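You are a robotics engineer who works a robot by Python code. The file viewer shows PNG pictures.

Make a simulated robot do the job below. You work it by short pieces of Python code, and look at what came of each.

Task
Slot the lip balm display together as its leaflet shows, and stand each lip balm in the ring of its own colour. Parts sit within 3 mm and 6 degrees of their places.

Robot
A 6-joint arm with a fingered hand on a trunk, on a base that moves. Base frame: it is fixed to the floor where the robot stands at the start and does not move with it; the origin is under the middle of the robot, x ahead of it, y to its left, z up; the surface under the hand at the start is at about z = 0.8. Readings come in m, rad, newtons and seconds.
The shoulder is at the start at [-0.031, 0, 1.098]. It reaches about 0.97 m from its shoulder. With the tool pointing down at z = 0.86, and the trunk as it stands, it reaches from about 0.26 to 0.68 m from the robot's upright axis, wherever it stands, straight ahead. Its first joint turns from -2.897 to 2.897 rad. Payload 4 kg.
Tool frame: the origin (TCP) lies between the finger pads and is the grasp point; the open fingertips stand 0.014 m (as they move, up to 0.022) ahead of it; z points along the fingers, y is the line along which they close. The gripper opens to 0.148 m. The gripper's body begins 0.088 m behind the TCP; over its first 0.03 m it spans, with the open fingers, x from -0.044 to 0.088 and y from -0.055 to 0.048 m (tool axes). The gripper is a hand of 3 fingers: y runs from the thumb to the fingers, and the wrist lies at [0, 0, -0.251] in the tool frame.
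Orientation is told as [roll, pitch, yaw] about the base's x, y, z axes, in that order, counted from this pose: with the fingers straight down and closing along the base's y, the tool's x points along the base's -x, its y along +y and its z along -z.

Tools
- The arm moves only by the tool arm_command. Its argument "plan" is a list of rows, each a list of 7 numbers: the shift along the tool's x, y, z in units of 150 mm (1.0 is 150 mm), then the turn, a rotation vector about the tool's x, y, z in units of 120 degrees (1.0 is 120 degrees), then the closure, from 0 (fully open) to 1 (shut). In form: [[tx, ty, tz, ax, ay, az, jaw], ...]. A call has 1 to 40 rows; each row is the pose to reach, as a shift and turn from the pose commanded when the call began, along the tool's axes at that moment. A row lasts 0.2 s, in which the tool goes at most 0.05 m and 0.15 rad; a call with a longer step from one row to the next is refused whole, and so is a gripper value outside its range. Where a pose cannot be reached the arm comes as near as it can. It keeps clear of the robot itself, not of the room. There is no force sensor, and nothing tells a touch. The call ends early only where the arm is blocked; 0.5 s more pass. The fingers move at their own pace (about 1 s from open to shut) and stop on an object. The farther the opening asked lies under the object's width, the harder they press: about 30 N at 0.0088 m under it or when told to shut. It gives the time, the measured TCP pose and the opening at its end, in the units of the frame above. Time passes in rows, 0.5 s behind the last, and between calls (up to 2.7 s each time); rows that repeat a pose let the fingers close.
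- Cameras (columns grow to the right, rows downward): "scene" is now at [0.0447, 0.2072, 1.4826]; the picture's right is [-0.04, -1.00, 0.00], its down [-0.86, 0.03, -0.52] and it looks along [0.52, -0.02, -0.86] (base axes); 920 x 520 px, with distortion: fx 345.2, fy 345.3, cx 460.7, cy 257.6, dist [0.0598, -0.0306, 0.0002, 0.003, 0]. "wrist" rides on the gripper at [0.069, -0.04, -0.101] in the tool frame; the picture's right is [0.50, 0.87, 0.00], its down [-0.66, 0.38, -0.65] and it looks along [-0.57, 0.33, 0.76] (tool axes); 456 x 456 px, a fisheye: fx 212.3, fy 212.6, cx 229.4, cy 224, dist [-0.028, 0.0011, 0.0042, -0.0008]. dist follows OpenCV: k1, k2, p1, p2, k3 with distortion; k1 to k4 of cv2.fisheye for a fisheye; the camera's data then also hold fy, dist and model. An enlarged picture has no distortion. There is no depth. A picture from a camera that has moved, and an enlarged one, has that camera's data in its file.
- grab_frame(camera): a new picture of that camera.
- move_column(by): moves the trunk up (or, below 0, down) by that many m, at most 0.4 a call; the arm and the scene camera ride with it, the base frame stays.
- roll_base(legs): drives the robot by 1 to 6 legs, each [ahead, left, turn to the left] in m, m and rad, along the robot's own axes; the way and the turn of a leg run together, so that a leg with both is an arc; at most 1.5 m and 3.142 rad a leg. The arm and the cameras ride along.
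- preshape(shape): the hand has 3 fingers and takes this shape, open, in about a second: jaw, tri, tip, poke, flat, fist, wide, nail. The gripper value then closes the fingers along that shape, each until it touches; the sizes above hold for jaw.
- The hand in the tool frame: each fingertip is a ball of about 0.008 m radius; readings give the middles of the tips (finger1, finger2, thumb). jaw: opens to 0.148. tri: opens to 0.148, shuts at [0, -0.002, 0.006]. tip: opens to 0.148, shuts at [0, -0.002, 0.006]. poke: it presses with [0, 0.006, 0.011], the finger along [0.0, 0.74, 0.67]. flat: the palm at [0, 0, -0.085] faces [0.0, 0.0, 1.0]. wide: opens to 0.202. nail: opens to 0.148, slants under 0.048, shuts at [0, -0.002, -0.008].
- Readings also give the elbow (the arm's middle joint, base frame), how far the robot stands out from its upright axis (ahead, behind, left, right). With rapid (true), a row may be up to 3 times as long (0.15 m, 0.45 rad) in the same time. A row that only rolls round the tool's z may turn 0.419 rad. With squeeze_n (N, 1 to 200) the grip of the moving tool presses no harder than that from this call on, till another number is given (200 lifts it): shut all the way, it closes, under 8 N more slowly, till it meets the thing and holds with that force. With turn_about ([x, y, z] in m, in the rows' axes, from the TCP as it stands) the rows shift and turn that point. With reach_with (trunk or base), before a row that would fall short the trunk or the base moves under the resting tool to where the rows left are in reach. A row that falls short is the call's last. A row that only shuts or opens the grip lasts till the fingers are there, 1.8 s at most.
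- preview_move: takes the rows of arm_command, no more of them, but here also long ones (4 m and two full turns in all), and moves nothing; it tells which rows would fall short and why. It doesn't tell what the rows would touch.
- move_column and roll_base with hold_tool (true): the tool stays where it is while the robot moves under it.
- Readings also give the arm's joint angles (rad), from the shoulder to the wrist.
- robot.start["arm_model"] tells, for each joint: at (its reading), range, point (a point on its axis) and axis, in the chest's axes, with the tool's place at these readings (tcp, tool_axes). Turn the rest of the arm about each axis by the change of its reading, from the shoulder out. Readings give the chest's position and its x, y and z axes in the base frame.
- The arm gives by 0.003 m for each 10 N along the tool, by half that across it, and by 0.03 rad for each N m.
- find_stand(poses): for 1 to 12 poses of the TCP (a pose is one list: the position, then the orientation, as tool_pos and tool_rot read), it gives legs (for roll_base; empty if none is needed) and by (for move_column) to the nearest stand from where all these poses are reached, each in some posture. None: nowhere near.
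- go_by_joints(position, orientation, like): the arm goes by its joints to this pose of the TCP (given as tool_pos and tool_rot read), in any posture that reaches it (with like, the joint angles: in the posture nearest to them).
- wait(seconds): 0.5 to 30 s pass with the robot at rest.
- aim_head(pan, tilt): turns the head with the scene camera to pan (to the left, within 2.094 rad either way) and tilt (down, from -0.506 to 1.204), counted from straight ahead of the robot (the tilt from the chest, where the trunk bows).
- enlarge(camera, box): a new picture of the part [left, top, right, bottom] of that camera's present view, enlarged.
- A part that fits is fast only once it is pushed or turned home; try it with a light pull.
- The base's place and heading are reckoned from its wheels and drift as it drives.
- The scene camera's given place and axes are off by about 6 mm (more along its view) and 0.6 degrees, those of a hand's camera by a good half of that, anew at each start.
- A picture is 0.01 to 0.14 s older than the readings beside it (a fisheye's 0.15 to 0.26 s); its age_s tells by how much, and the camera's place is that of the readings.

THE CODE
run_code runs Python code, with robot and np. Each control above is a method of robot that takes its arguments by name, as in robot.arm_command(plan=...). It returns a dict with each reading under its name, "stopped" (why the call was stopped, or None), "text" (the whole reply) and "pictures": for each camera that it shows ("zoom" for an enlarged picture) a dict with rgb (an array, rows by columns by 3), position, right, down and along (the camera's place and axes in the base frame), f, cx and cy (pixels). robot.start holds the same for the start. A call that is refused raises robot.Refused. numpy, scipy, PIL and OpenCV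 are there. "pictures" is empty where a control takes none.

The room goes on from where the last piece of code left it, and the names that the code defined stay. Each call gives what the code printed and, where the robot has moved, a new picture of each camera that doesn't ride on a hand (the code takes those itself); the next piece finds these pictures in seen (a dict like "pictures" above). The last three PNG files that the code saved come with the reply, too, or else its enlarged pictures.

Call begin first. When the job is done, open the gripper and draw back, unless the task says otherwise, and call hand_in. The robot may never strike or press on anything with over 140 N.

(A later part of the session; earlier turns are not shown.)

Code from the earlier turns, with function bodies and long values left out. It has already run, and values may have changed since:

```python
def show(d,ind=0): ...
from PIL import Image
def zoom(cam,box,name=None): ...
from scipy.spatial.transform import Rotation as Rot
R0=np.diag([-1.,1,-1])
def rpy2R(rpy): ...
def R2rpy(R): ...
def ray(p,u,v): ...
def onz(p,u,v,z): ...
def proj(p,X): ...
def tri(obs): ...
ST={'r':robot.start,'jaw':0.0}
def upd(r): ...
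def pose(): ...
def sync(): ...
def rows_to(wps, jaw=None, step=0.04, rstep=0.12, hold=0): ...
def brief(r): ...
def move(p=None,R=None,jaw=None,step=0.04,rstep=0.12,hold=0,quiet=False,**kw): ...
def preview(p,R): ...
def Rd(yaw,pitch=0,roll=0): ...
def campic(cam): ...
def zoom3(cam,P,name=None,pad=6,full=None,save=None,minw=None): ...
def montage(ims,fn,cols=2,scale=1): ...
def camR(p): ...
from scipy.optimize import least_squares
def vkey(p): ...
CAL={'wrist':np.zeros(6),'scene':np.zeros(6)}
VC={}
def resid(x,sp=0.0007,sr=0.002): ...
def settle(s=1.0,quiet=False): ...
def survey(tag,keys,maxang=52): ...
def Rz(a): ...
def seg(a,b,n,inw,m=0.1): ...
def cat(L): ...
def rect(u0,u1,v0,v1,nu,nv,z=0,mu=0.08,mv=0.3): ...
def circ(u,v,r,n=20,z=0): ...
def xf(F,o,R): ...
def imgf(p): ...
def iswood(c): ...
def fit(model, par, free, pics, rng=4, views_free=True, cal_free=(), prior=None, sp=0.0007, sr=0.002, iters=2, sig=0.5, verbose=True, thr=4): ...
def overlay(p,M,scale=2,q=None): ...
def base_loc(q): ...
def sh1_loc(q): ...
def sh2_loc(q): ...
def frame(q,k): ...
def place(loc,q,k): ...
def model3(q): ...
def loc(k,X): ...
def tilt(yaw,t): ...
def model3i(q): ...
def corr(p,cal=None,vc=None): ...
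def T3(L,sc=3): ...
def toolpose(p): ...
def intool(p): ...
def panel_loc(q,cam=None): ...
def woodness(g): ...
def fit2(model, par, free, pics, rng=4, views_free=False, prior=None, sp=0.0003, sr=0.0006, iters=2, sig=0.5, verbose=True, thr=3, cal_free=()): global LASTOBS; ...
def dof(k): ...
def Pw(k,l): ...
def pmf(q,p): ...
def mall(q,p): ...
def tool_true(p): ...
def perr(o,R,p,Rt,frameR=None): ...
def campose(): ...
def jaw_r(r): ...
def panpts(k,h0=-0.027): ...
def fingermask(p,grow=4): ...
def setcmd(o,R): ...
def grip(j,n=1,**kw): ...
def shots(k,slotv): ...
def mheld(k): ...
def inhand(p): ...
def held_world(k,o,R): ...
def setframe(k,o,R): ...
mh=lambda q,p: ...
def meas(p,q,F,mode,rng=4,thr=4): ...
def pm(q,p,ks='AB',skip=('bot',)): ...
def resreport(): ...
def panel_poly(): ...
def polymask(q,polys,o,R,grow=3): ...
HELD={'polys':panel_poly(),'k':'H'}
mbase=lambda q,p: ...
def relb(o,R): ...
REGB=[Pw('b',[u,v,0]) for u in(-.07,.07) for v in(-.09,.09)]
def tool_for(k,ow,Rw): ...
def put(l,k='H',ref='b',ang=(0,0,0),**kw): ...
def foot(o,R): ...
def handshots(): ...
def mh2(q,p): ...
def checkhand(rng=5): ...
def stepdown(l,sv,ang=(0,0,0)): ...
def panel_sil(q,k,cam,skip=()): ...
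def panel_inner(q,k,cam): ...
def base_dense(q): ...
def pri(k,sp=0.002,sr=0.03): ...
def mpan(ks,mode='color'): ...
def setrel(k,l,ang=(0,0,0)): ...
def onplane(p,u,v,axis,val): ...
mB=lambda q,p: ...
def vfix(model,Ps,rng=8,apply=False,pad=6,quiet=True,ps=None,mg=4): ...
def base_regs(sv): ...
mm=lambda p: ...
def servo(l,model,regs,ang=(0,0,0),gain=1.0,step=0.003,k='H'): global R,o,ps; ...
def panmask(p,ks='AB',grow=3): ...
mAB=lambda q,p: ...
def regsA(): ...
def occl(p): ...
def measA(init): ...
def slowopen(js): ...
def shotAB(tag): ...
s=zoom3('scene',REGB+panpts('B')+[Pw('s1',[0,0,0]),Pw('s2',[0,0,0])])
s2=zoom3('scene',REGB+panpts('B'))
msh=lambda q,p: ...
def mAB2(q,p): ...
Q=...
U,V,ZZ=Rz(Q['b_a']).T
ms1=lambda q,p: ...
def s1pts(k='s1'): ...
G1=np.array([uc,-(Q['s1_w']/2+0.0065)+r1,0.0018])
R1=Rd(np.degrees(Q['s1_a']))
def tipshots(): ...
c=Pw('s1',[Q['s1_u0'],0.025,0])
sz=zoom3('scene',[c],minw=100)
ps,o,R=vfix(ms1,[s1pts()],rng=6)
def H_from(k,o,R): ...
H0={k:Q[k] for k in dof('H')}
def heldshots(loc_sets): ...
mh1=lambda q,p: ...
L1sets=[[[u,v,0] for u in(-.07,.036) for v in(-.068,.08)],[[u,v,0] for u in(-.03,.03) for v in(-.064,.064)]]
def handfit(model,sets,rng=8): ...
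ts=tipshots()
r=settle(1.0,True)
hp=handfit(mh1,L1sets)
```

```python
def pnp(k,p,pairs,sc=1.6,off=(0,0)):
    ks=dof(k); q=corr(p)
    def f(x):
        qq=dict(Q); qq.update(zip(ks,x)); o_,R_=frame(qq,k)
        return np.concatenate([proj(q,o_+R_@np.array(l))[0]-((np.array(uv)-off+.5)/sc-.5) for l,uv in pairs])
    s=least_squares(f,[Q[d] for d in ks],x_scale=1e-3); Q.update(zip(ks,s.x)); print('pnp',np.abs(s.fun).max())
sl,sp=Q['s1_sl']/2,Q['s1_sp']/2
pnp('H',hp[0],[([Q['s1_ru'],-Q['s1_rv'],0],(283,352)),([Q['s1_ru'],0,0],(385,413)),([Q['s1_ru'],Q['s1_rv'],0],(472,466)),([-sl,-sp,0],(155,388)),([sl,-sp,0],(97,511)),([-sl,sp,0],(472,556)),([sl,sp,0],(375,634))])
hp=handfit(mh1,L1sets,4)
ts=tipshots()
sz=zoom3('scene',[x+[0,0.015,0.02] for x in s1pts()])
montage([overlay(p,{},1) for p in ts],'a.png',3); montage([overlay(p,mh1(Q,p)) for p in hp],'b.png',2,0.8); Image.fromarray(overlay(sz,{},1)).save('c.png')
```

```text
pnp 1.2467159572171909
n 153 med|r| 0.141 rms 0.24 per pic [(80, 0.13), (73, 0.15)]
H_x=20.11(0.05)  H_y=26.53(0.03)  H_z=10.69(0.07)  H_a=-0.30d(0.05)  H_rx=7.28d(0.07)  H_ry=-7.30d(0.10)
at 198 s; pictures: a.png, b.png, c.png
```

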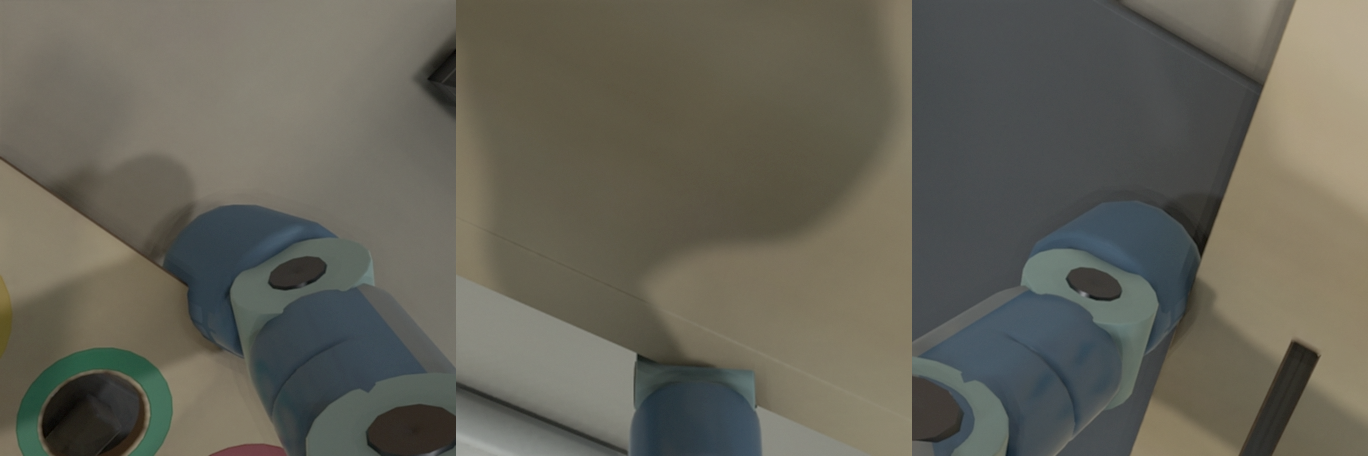

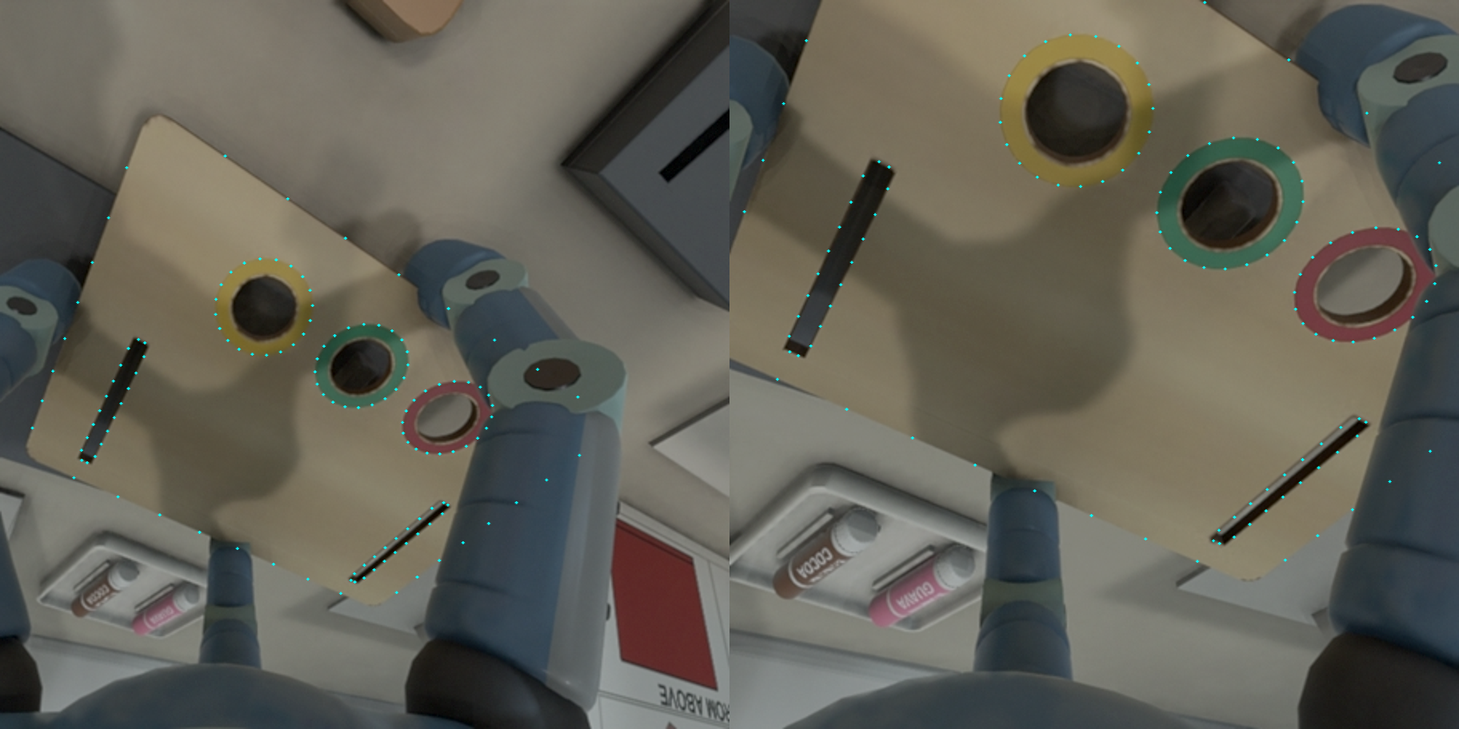

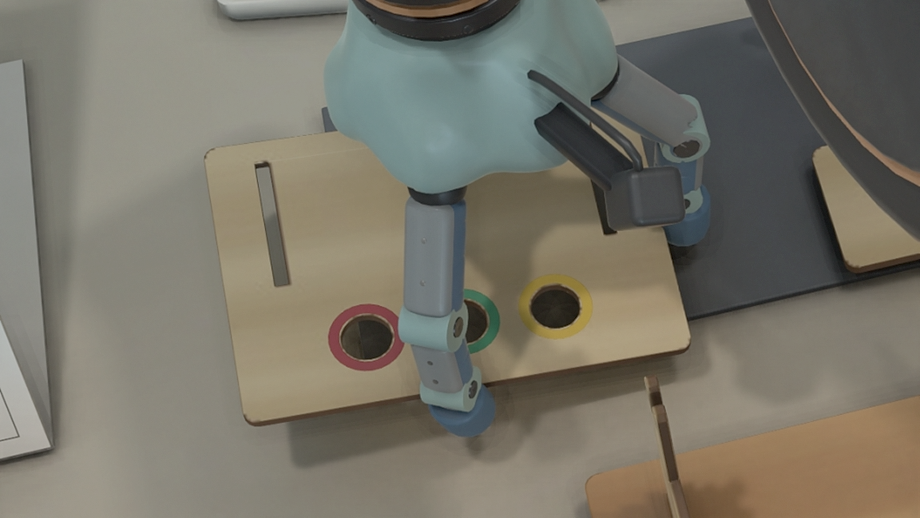

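```python
r=settle(4.0,True); print(r['fingertips'])
hp=handfit(mh1,L1sets,4)
move(ST['cp']+[0,0,0.04],step=0.008,quiet=True)
ow,Rw=held_world('H',ST['cp'],ST['cR']); l=loc('b',ow); print(l)
put(l+[0,0,0.01],step=0.008,rstep=0.03); r=settle(1.0,True); print(r['fingertips'])
hp=handfit(mh1,L1sets,4)
montage([overlay(p,mh1(Q,p)) for p in hp],'b.png',2,0.8)
```

```text
[[0.0585, 0.03, 0.0072], [-0.054, 0.0292, 0.0062], [0.0002, -0.059, 0.0093]]
n 156 med|r| 0.159 rms 0.313 per pic [(80, 0.12), (76, 0.19)]
H_x=20.21(0.05)  H_y=25.83(0.03)  H_z=10.60(0.07)  H_a=-0.15d(0.05)  H_rx=7.69d(0.07)  H_ry=-7.28d(0.10)
[0.1855 0.1186 0.0655]
[[0.0579, 0.0311, 0.0065], [-0.0525, 0.0295, 0.007], [0.0, -0.0591, 0.0074]]
n 167 med|r| 0.242 rms 0.407 per pic [(83, 0.19), (84, 0.33)]
H_x=19.96(0.05)  H_y=26.42(0.04)  H_z=10.64(0.06)  H_a=-0.20d(0.05)  H_rx=7.33d(0.06)  H_ry=-7.22d(0.10)
at 207 s; pictures: scene, b.png
```

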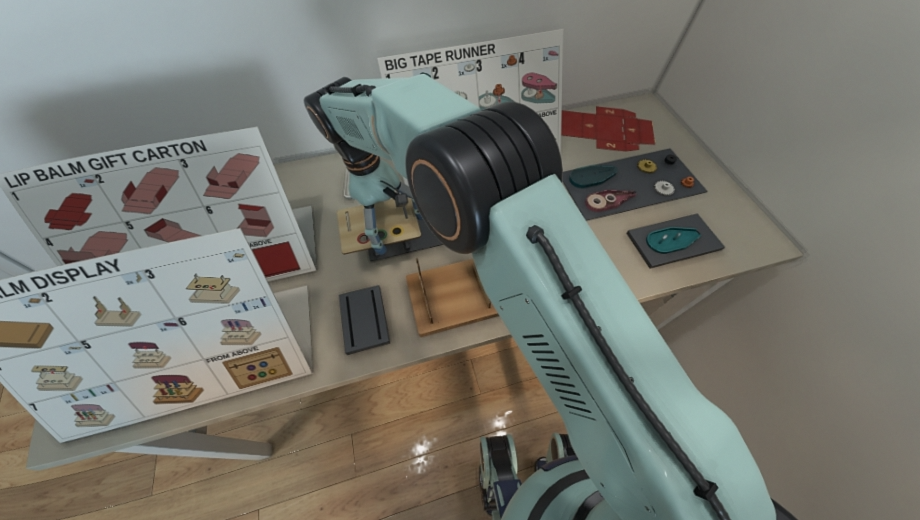

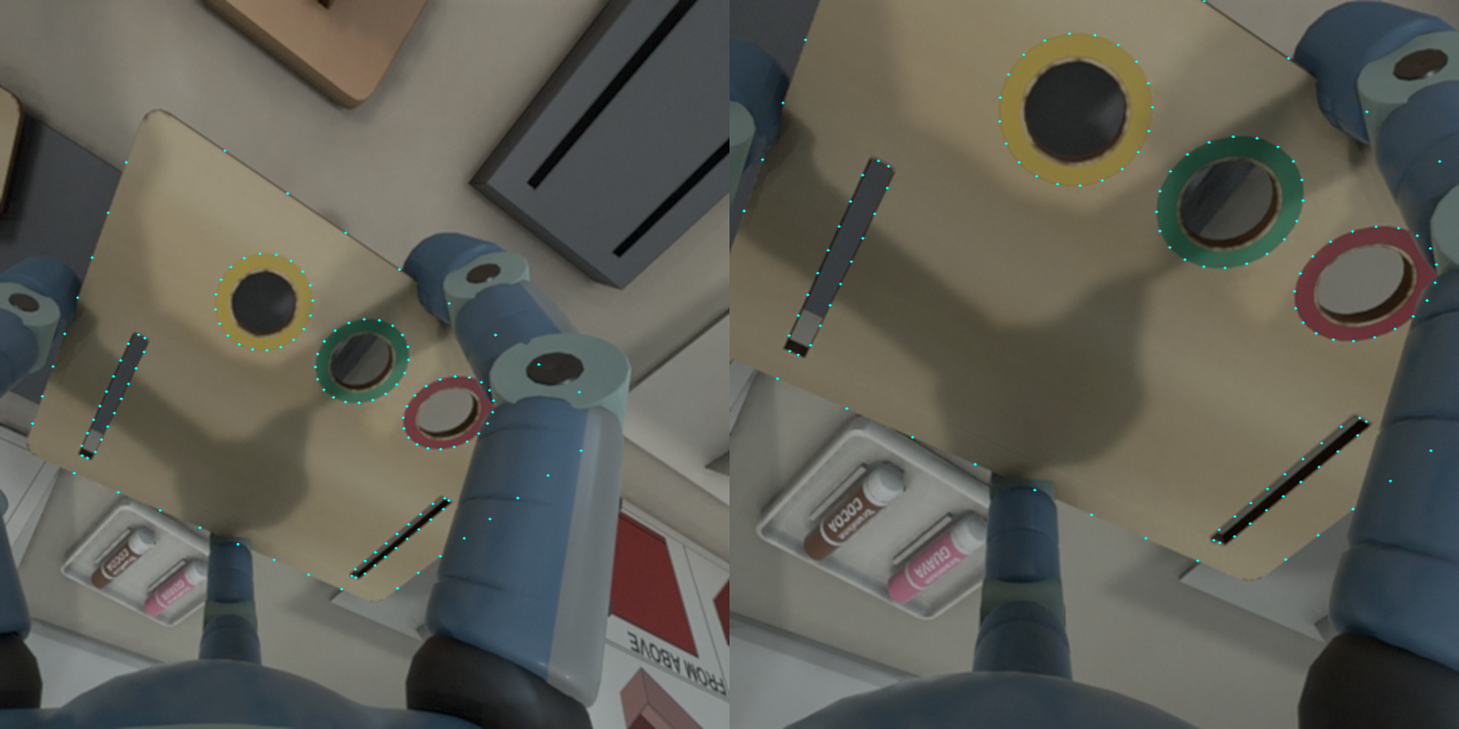

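```python
def plate_poly(k):
    return [np.array([[Q[k+'_u0'],-Q[k+'_w']/2,z],[Q[k+'_u1'],-Q[k+'_w']/2,z],[Q[k+'_u1'],Q[k+'_w']/2,z],[Q[k+'_u0'],Q[k+'_w']/2,z]]) for z in(0,-.004)]
HELD.update(polys=plate_poly('s1'),k='H')
put([0.185,0.118,0.14],step=0.015)
put([0.023,-0.0001,0.14],step=0.015)
put([0.023,-0.0001,0.115],step=0.008); settle(1.0,True)
hp=handfit(mh1,L1sets,4)
fr=campic('wrist')
sz=zoom3('scene',REGB+[Pw('b',[0.06,v,0.115]) for v in(-.08,.08)])
montage([overlay(fr,{},2)],'a.png',1); Image.fromarray(overlay(sz,{},1)).save('c.png')
```

```text
n 151 med|r| 0.209 rms 0.476 per pic [(77, 0.2), (74, 0.22)]
H_x=20.16(0.05)  H_y=25.95(0.04)  H_z=10.60(0.07)  H_a=-0.33d(0.05)  H_rx=7.98d(0.07)  H_ry=-7.37d(0.10)
Traceback (most recent call last):
  File "code70", line 11, in <module>
    montage([overlay(fr,{},2)],'a.png',1); Image.fromarray(overlay(sz,{},1)).save('c.png')
             ~~~~~~~^^^^^^^^^
  File "code15", line 88, in overlay
    q=corr(p) if q is None else q
      ~~~~^^^
  File "code21", line 4, in corr
    q=_corr0(p,cal,vc); q['cx']=p['cx']-0.5; q['cy']=p['cy']-0.5
  File "code13", line 9, in corr
    cal=CAL[p['cam']] if cal is None else cal
            ~^^^^^^^
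KeyError: 'cam'
at 214 s; pictures: scene, 593_zoom.png, 594_zoom.png, 597_zoom.png
```

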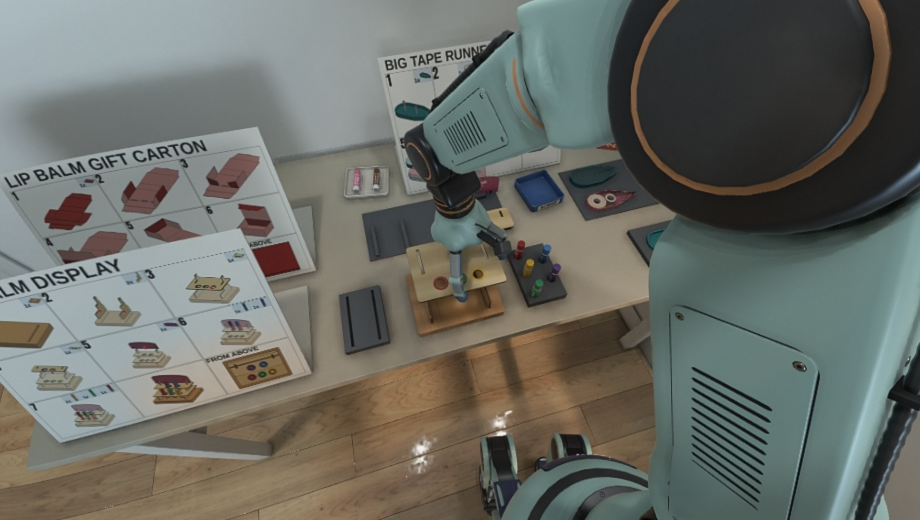

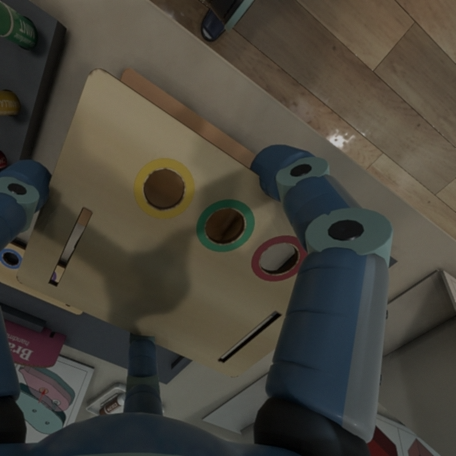

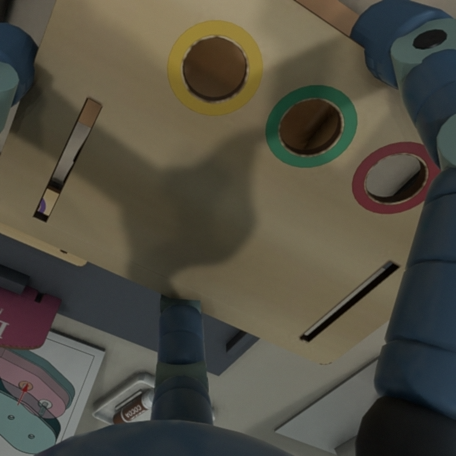

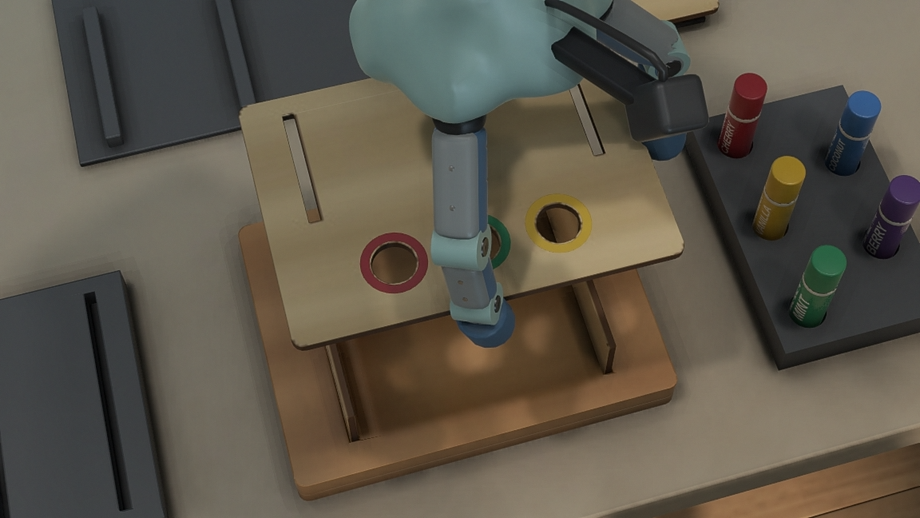

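```python
# check the scene calibration on the upright panels (picture s2), at post-top height
VC.pop(vkey(s2),None)
mS=lambda q,p:{**mbase(q,p),**place(sh2_loc,q,'s2'),**place(sh1_loc,q,'s1'),**{n:(F,'color',1) for k in 'AB' for n,F in panel_sil(q,k,p['position'],('bot',)).items()}}
fit2(mS,Q,[],[s,s2],rng=3,cal_free=('scene',),iters=2); resreport(); print(CAL['scene'][:3]*1000,np.degrees(CAL['scene'][3:]))
im=overlay(s2,mS(Q,s2),5)
montage([im[400:1200,1100:1700],im[100:900,2550:3150]],'b.png',2)
def locate(locf,k,wsets,sreg,statics=mbase,wstat=None,rng=6,verbose=True):
    # joint fit of held part k (world), wrist view and scene view
    full=campic('wrist'); o_,R_=toolpose(full)
    setframe(k,*held_world('H',0.5*(o_+ST['cp']),ST['cR']))
    W=[zoom3('wrist',[Pw(k,l) for l in L],full=full,pad=3) for L in wsets]
    Wb=[zoom3('wrist',P,full=full,pad=3) for P in (wstat or [])]
    S_=[zoom3('scene',P,pad=3) for P in sreg]
    hp=[]
    for p in W: p['mask']=fingermask(p,2); p['what']='h'; hp.append(inhand(p))
    Q.update(fit2(lambda q,p:place(locf,q,'H'),Q,dof('H'),hp,rng=5,iters=2,prior=pri('H',0.005,0.05),verbose=False))
    setframe(k,*held_world('H',o_,R_))
    Sh=[dict(p,what='h',mask=fingermask(p,2)) for p in S_]
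    mod=lambda q,p: place(locf,q,k) if p['what']=='h' else statics(q,p)
    Sb=[dict(p,what='b',mask=fingermask(p,2)|polymask(corr(p),HELD['polys'],*frame(Q,k),grow=12)) for p in S_]
    fit2(mod,Q,[],Sb,rng=4,iters=2,views_free=True,sp=0.0005,sr=0.0005,verbose=False)
    # slide the part onto the scene picture first
    Q.update(fit2(mod,Q,[k+'_x',k+'_y',k+'_a'],Sh,rng=10,iters=2,verbose=False))
    ow,Rw=frame(Q,k); ot,Rt=tool_for('H',ow,Rw); c=corr(W[0],vc=np.zeros(6))['position']; dR=Rt@R_.T
    VC[vkey(W[0])]=np.concatenate([ot-c-dR@(o_-c),Rot.from_matrix(dR).as_rotvec()])
    for p in Wb: p['what']='b'; p['mask']=occl(p)
    Q.update(fit2(mod,Q,dof(k),W+Wb+Sh,rng=rng,iters=3,views_free='wrist',sp=0.0015,sr=0.002,verbose=False))
    a=np.concatenate(LASTOBS[1]); o2,R2=tool_true(W[0]); e=perr(o2,R2,ST['cp'],ST['cR'])
    if verbose: print('n',[len(x) for x in LASTOBS[1]],'med',round(np.median(np.abs(a)),2),'part',relb(*frame(Q,k)),'tool-cmd',np.round(e[0],2),np.round(e[1],2),'corr',np.round(VC[vkey(W[0])][:3]*1000,1))
    return dict(W=W,Wb=Wb,S=S_,o=o2,R=R2,mod=mod)
Q.update({'P'+k[1:]:Q[k] for k in dof('H')})
FRONT=[[Pw('b',[u,v,0]) for u in(-.07,-.04) for v in(-.095,.03)]]
def sregs(z): return [[Pw('b',[-.07,v,0]) for v in(-.092,.092)]+[Pw('b',[0.06,v,z]) for v in(-.082,.082)]]
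Lc=locate(sh1_loc,'P',L1sets,sregs(0.115),wstat=FRONT)
mm=lambda p:{**mbase(Q,p),**place(sh1_loc,Q,'P')}
montage([overlay(Lc['Wb'][0],mm(0),1),overlay(Lc['S'][0],mm(0),1)],'a.png',2)
```

```text
n 551 med|r| 0.167 rms 0.451 per pic [(324, 0.16), (227, 0.17)]

1400 b.out:78:0.0 s2.slots:6:-0.1 s2.rings:21:-0.0 s2.out:11:0.1 s1.slots:34:0.2 s1.rings:43:0.0 s1.out:27:0.1 A.front:6:0.5 A.top1:8:-0.2 A.rise2:6:0.7 A.top2:5:-0.1 A.postf:7:-0.3 A.postb:7:-1.0 A.back2:5:-2.0 A.back:2:-2.3 A.tipf:2:0.0 A.tipb:2:-0.7 B.front:6:-0.4 B.top1:8:0.2 B.rise2:6:0.0 B.top2:5:-0.0 B.postf:7:0.0 B.postb:7:-0.0 B.back2:5:-0.2 B.back:6:-0.0 B.tipf:2:-0.1 B.tipb:2:-0.2
1740 b.out:79:-0.0 s1.rings:43:0.1 s1.out:11:0.1 A.front:6:-0.0 A.top1:8:-0.1 A.rise2:6:1.0 A.top2:5:-0.2 A.postf:7:-0.2 A.postb:4:0.2 A.tipf:2:0.0 A.tipb:2:-0.8 B.front:6:-0.4 B.top1:8:0.2 B.rise2:6:-0.1 B.top2:5:0.2 B.postf:7:0.2 B.postb:7:-0.0 B.back2:5:-0.3 B.back:6:0.1 B.tipf:2:-0.0 B.tipb:2:0.0
[2.1492 0.2395 4.4127] [ 0.0342  0.0347 -0.3615]
n [78, 74, 17, 94] med 0.24 part (array([ 22.06,  -3.88, 117.01]), array([ 0.81, -0.16, -0.33])) tool-cmd [-1.25 -3.2   1.92] [ 0.18 -0.03 -0.23] corr [ 1.2 -1.5  0.6]
at 214 s; pictures: b.png, a.png
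```

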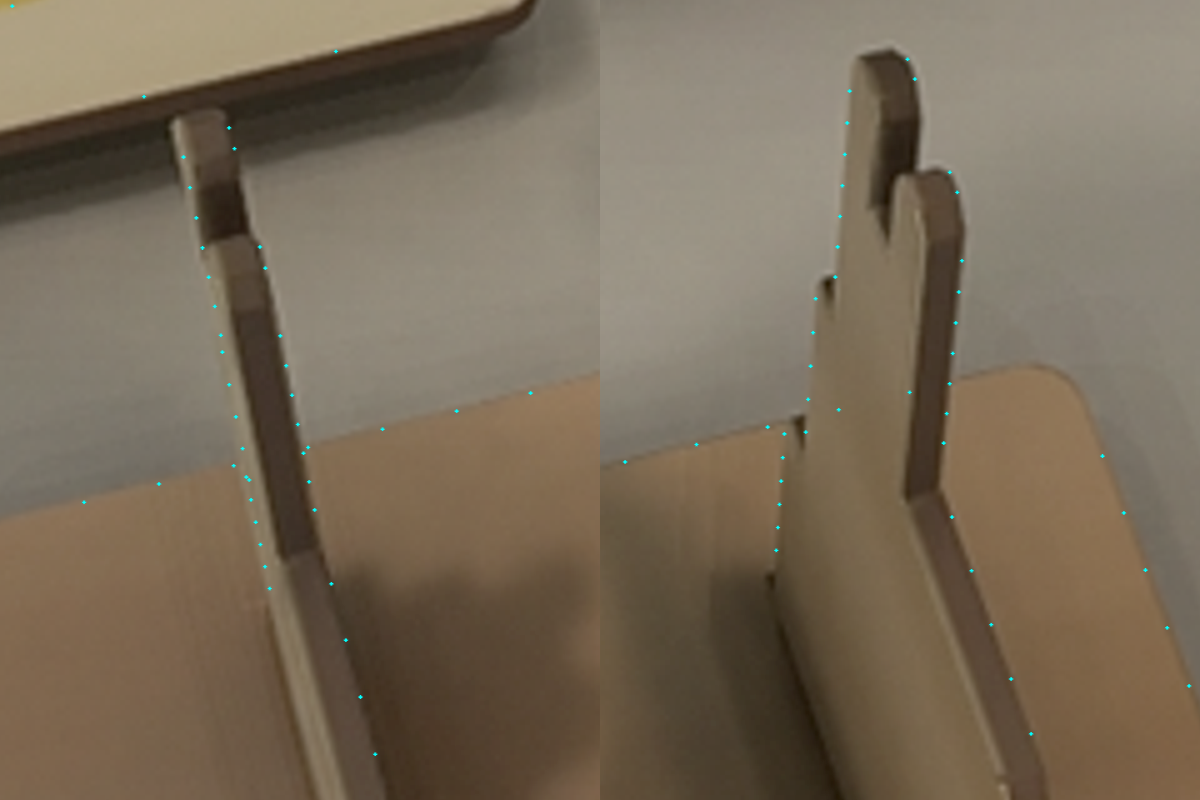

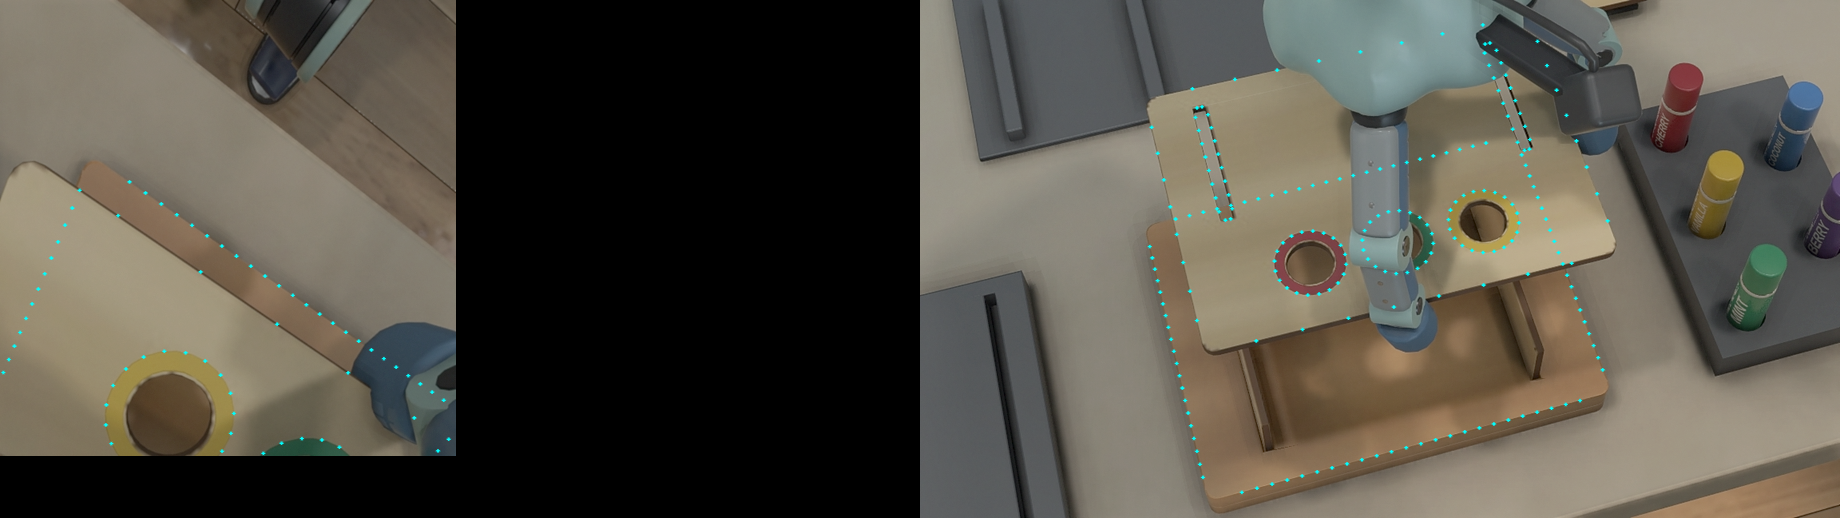

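```python
def blend(o,R,g):
    dR=Rot.from_matrix(R@ST['cR'].T).as_rotvec()
    setcmd(ST['cp']+g*(o-ST['cp']),Rot.from_rotvec(g*dR).as_matrix()@ST['cR'])
def pstep(l,locf,sets,gain=0.6,step=0.003,ang=(0,0,0),wstat=FRONT,statics=mbase):
    global Lc
    put(l,step=step,ang=ang); settle(0.7,True)
    Lc=locate(locf,'P',sets,sregs(l[2]),wstat=wstat,statics=statics)
    print('    inhand',np.round([Q[k]*1000 for k in dof('H')[:3]],2),np.round([np.degrees(Q[k]) for k in dof('H')[3:]],2))
    blend(Lc['o'],Lc['R'],gain)
blend(Lc['o'],Lc['R'],1.0)
V0=-0.00008
pstep([0.023,V0,0.108],sh1_loc,L1sets)
pstep([0.023,V0,0.104],sh1_loc,L1sets)
def slotviews():
    a=zoom3('scene',[Pw('b',[0.035,0.06,0.1])],minw=60); b=zoom3('wrist',[Pw('b',[u,-0.06,0.1]) for u in(0.01,0.055)]); c=zoom3('wrist',[Pw('b',[u,0.06,0.1]) for u in(0.01,0.055)])
    montage([overlay(a,{},1)[30:486,232:688],overlay(b,{},1),overlay(c,{},1)],'a.png',3)
slotviews()
```

```text
n [76, 72, 16, 88] med 0.21 part (array([ 23.14,   1.16, 105.82]), array([-0.4 ,  0.21,  0.42])) tool-cmd [ 0.33  1.36 -2.16] [-0.11  0.15  0.1 ] corr [ 0.  -0.8 -0.1]
    inhand [19.97 25.76 10.67] [ 0.01  7.63 -7.31]
n [77, 71, 16, 91] med 0.21 part (array([ 23.47,   0.35, 102.81]), array([-0.2 ,  0.05, -0.24])) tool-cmd [ 0.25  0.38 -1.04] [-0.11  0.16 -0.13] corr [ 0.1  1.2 -0.5]
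    inhand [20.1  25.85 10.67] [-0.09  7.54 -7.35]
at 217 s; pictures: scene, a.png
```

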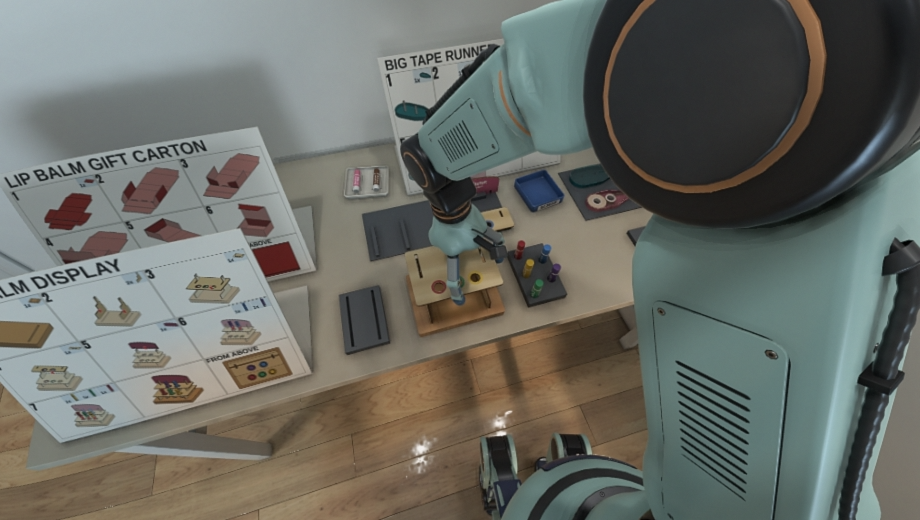

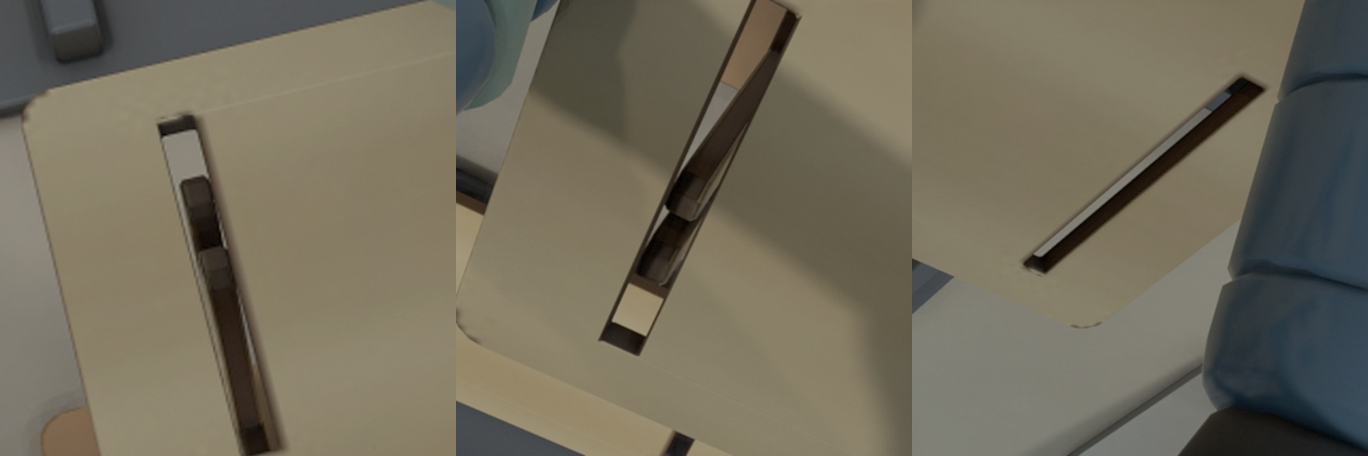

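```python
pstep([0.023,V0,0.1005],sh1_loc,L1sets,gain=0.4,step=0.0015)
pstep([0.023,V0,0.096],sh1_loc,L1sets,gain=0.4,step=0.0015)
slotviews()
```

```text
n [75, 73, 16, 89] med 0.19 part (array([ 22.21,   1.34, 100.99]), array([-0.23, -0.02, -0.08])) tool-cmd [-0.76  1.06  0.65] [-0.2  -0.02 -0.08] corr [ 0.3  0.5 -1.4]
    inhand [20.02 26.23 10.66] [-0.1   7.49 -7.34]
n [79, 74, 17, 94] med 0.22 part (array([23.59,  0.74, 95.38]), array([ 0.32, -0.08, -0.02])) tool-cmd [ 0.62  0.33 -0.56] [0.05 0.05 0.09] corr [-0.  -0.  -0.9]
    inhand [20.   26.69 10.68] [-0.18  7.76 -7.38]
at 220 s; pictures: scene, a.png
```

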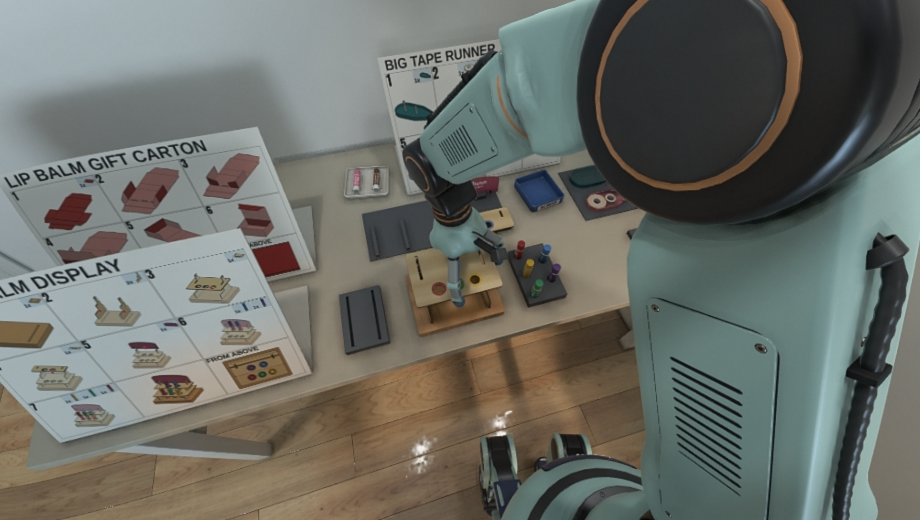

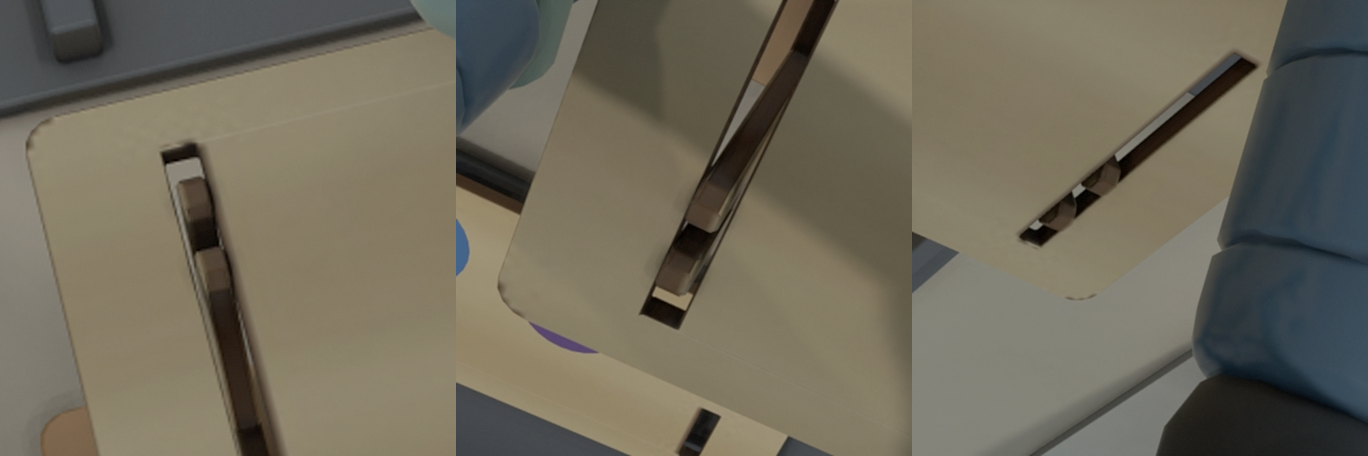

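```python
pstep([0.0236,V0,0.075],sh1_loc,L1sets,gain=0.5,step=0.003)
pstep([0.0236,V0,0.0645],sh1_loc,L1sets,gain=0.5,step=0.003)
def slotviews(z):
    a=zoom3('scene',[Pw('b',[0.025,0.06,z])],minw=70); b=zoom3('wrist',[Pw('b',[u,-0.06,z]) for u in(-0.008,0.055)]); c=zoom3('wrist',[Pw('b',[u,0.06,z]) for u in(-0.008,0.055)])
    montage([overlay(a,{},1)[30:486,232:688],overlay(b,{},1),overlay(c,{},1)],'a.png',3)
slotviews(0.064)
```

```text
n [78, 71, 14, 91] med 0.24 part (array([22.95,  1.09, 76.  ]), array([ 0.26, -0.05, -0.01])) tool-cmd [-0.73  1.18  0.77] [ 0.42 -0.03  0.06] corr [-0.2 -0.  -0.8]
    inhand [20.07 26.69 10.75] [-0.23  7.58 -7.34]
n [73, 66, 12, 87] med 0.21 part (array([22.7 ,  0.44, 64.69]), array([0.29, 0.04, 0.18])) tool-cmd [-0.62  0.08  0.01] [ 0.15 -0.1   0.11] corr [-0.4  0.8 -0.3]
    inhand [19.84 27.08 10.84] [-0.15  7.71 -7.26]
at 225 s; pictures: scene, a.png
```

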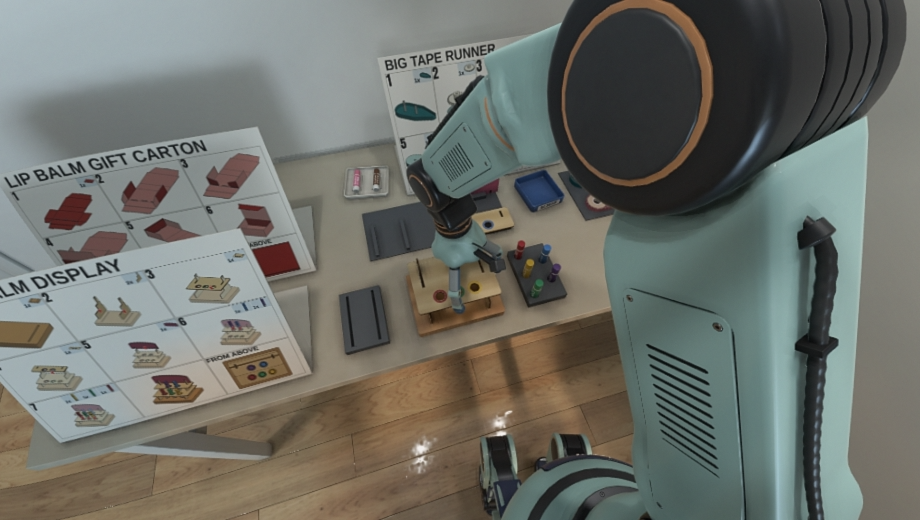

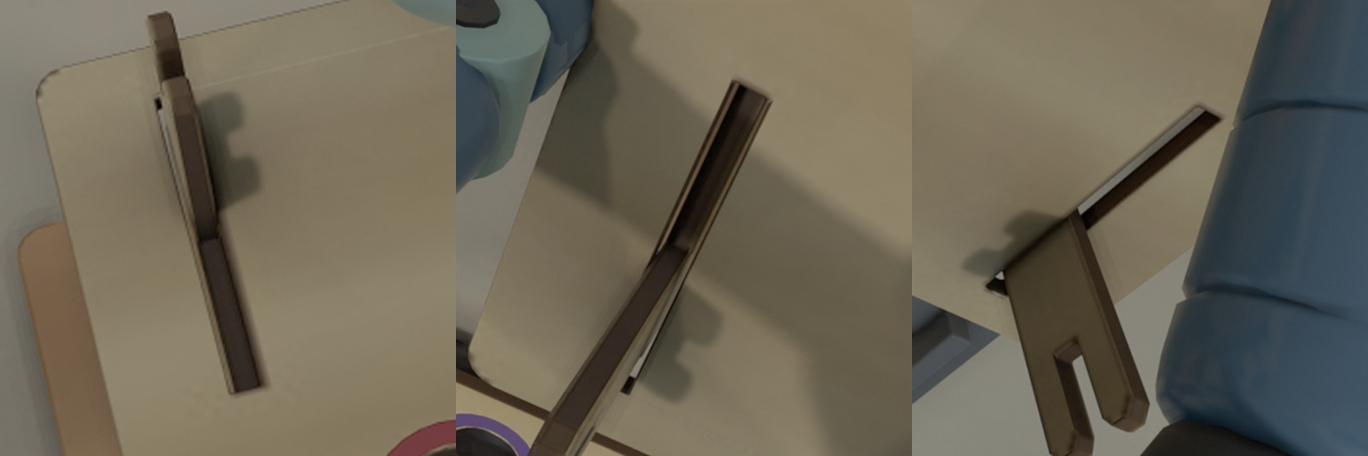

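```python
pstep([0.0236,V0,0.0615],sh1_loc,L1sets,gain=0.4,step=0.0015)
pstep([0.0236,V0,0.0575],sh1_loc,L1sets,gain=0.4,step=0.0015)
slotviews(0.058)
```

```text
n [73, 70, 13, 87] med 0.2 part (array([23.32,  0.34, 61.18]), array([-0.23,  0.12,  0.17])) tool-cmd [-0.28  0.27 -0.08] [-0.26  0.06  0.19] corr [ 0.2 -0.7  0.3]
    inhand [19.94 27.15 10.78] [-0.18  7.74 -7.21]
n [76, 70, 13, 89] med 0.22 part (array([23.67,  0.2 , 59.07]), array([-0.35,  0.3 ,  0.21])) tool-cmd [0.32 0.14 1.38] [-0.15  0.21  0.25] corr [ 0.3  0.4 -0.6]
    inhand [19.78 27.15 11.11] [-0.21  7.54 -7.19]
at 228 s; pictures: scene, a.png
```

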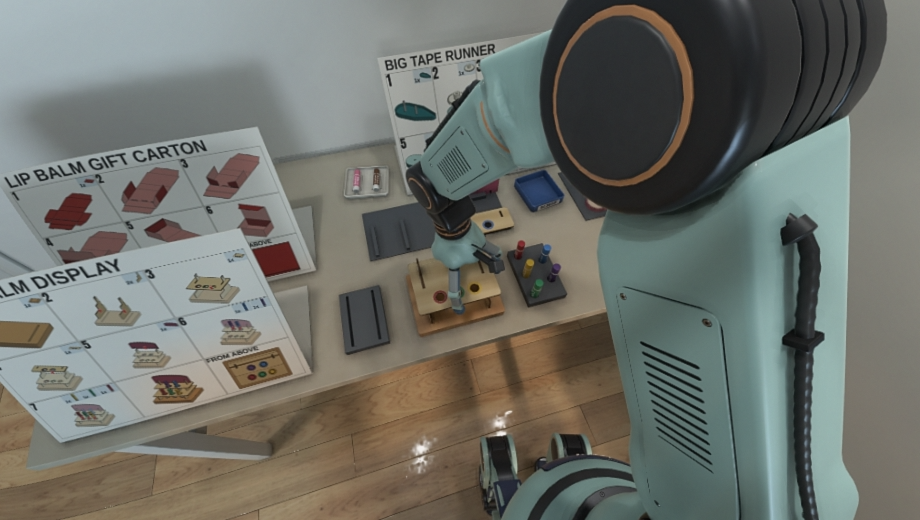

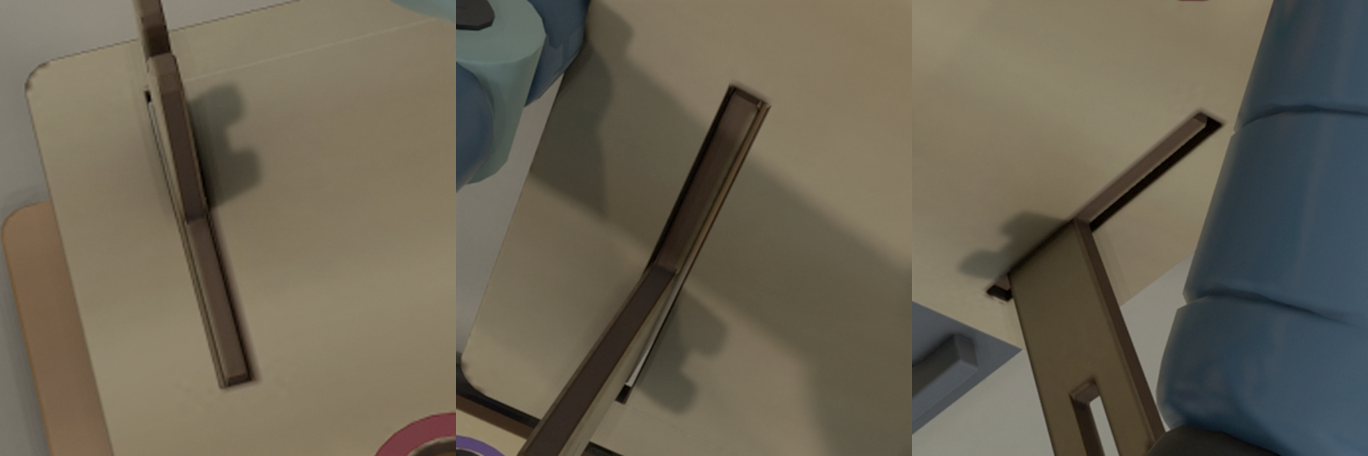

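```python
pstep([0.023,V0,0.054],sh1_loc,L1sets,gain=0.4,step=0.0015)
if abs(relb(*frame(Q,'P'))[0][2]-54)<1.8:
    pstep([0.023,V0,0.046],sh1_loc,L1sets,gain=0.4,step=0.002)
    if abs(relb(*frame(Q,'P'))[0][2]-46)<1.8:
        pstep([0.023,V0,0.037],sh1_loc,L1sets,gain=0.4,step=0.002)
slotviews(0.04)
mm=lambda p:{**mbase(Q,p),**place(sh1_loc,Q,'P')}
Image.fromarray(overlay(Lc['S'][0],mm(0),1)).save('b.png')
ow=Lc['o']; print([loc('b',Lc['o']+Lc['R']@(np.array(f)+[0,0,0.008]))*1000 for f in ST['r']['fingertips']])
```

```text
n [60, 52, 13, 77] med 0.41 part (array([23.93,  0.47, 57.61]), array([-3.35, -3.8 ,  0.27])) tool-cmd [ 1.13 -0.09  0.03] [-0.2  -0.01  0.  ] corr [ 0.8  1.  -0.9]
    inhand [19.06 27.27 14.88] [ -0.46   4.51 -11.11]
[array([-56.2579,   2.5593,  37.7477]), array([53.9996, -0.6719, 23.5511]), array([  1.366 , -88.0633,  39.8873])]
at 230 s; pictures: scene, a.png, b.png
```

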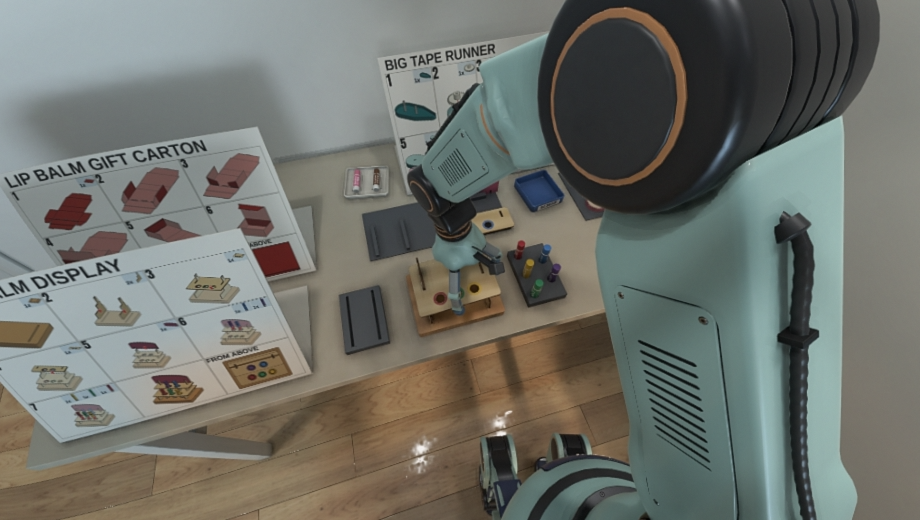

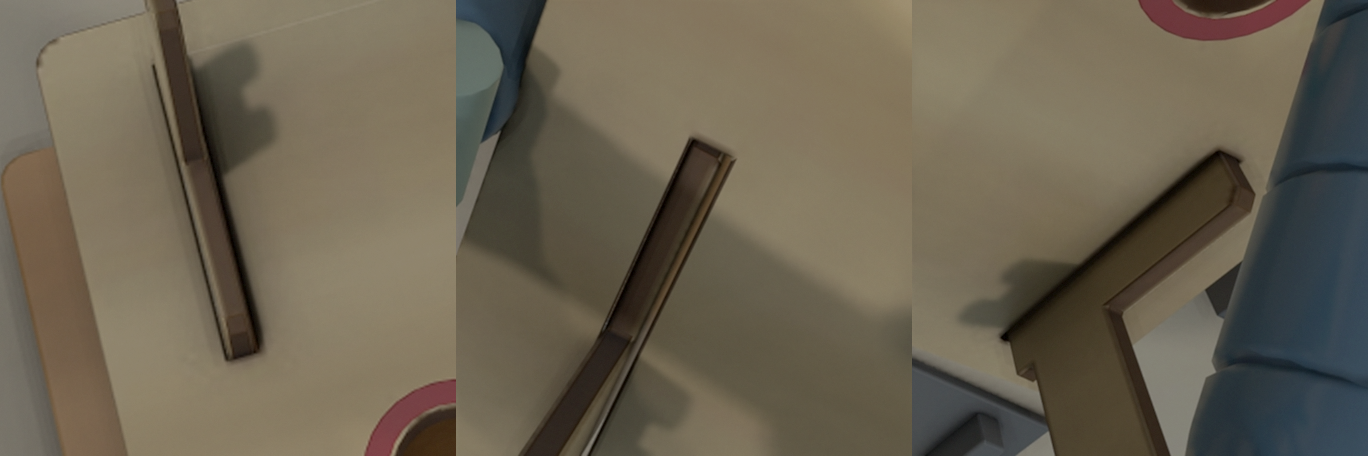

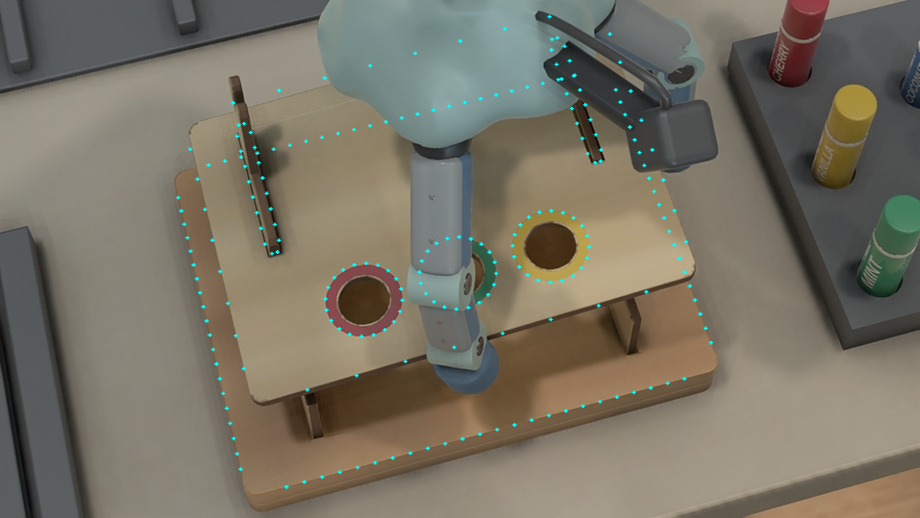

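```python
setcmd(Lc['o'],Lc['R'])
move(ST['cp']-0.0013*U+[0,0,0.0015],step=0.001,quiet=True); settle(0.7,True)
Lc=locate(sh1_loc,'P',L1sets,sregs(0.058),wstat=FRONT)
Lc=locate(sh1_loc,'P',L1sets,sregs(0.058),wstat=FRONT)
print('    inhand',np.round([Q[k]*1000 for k in dof('H')[:3]],2),np.round([np.degrees(Q[k]) for k in dof('H')[3:]],2),ST['r']['fingertips'])
for su in(-1,1):
    for sv in(-1,1): print(su,sv,loc('b',Pw('P',[su*sl,sv*sp,-0.004]))*1000)
slotviews(0.058)
Image.fromarray(overlay(Lc['S'][0],mm(0),1)).save('b.png')
```

```text
n [63, 59, 13, 82] med 0.31 part (array([23.06,  0.65, 57.55]), array([-3.39, -2.81,  0.22])) tool-cmd [ 0.38  0.34 -0.45] [ 0.1  -0.01  0.01] corr [ 0.8  0.3 -0.5]
n [64, 59, 13, 82] med 0.3 part (array([23.04,  0.65, 57.49]), array([-3.35, -2.69,  0.21])) tool-cmd [ 0.37  0.35 -0.41] [ 0.1  -0.02  0.  ] corr [ 0.8  0.3 -0.5]
    inhand [19.2  27.16 14.74] [ -0.58   5.35 -11.34] [[0.058, 0.0323, 0.0065], [-0.0532, 0.0306, 0.0071], [-0.0001, -0.0575, 0.0087]]
-1 -1 [ -2.9783 -59.6648  55.7688]
-1 1 [-3.0913 60.2997 48.754 ]
1 -1 [ 49.5528 -59.4709  58.2406]
1 1 [49.4399 60.4937 51.2257]
at 231 s; pictures: scene, a.png, b.png
```

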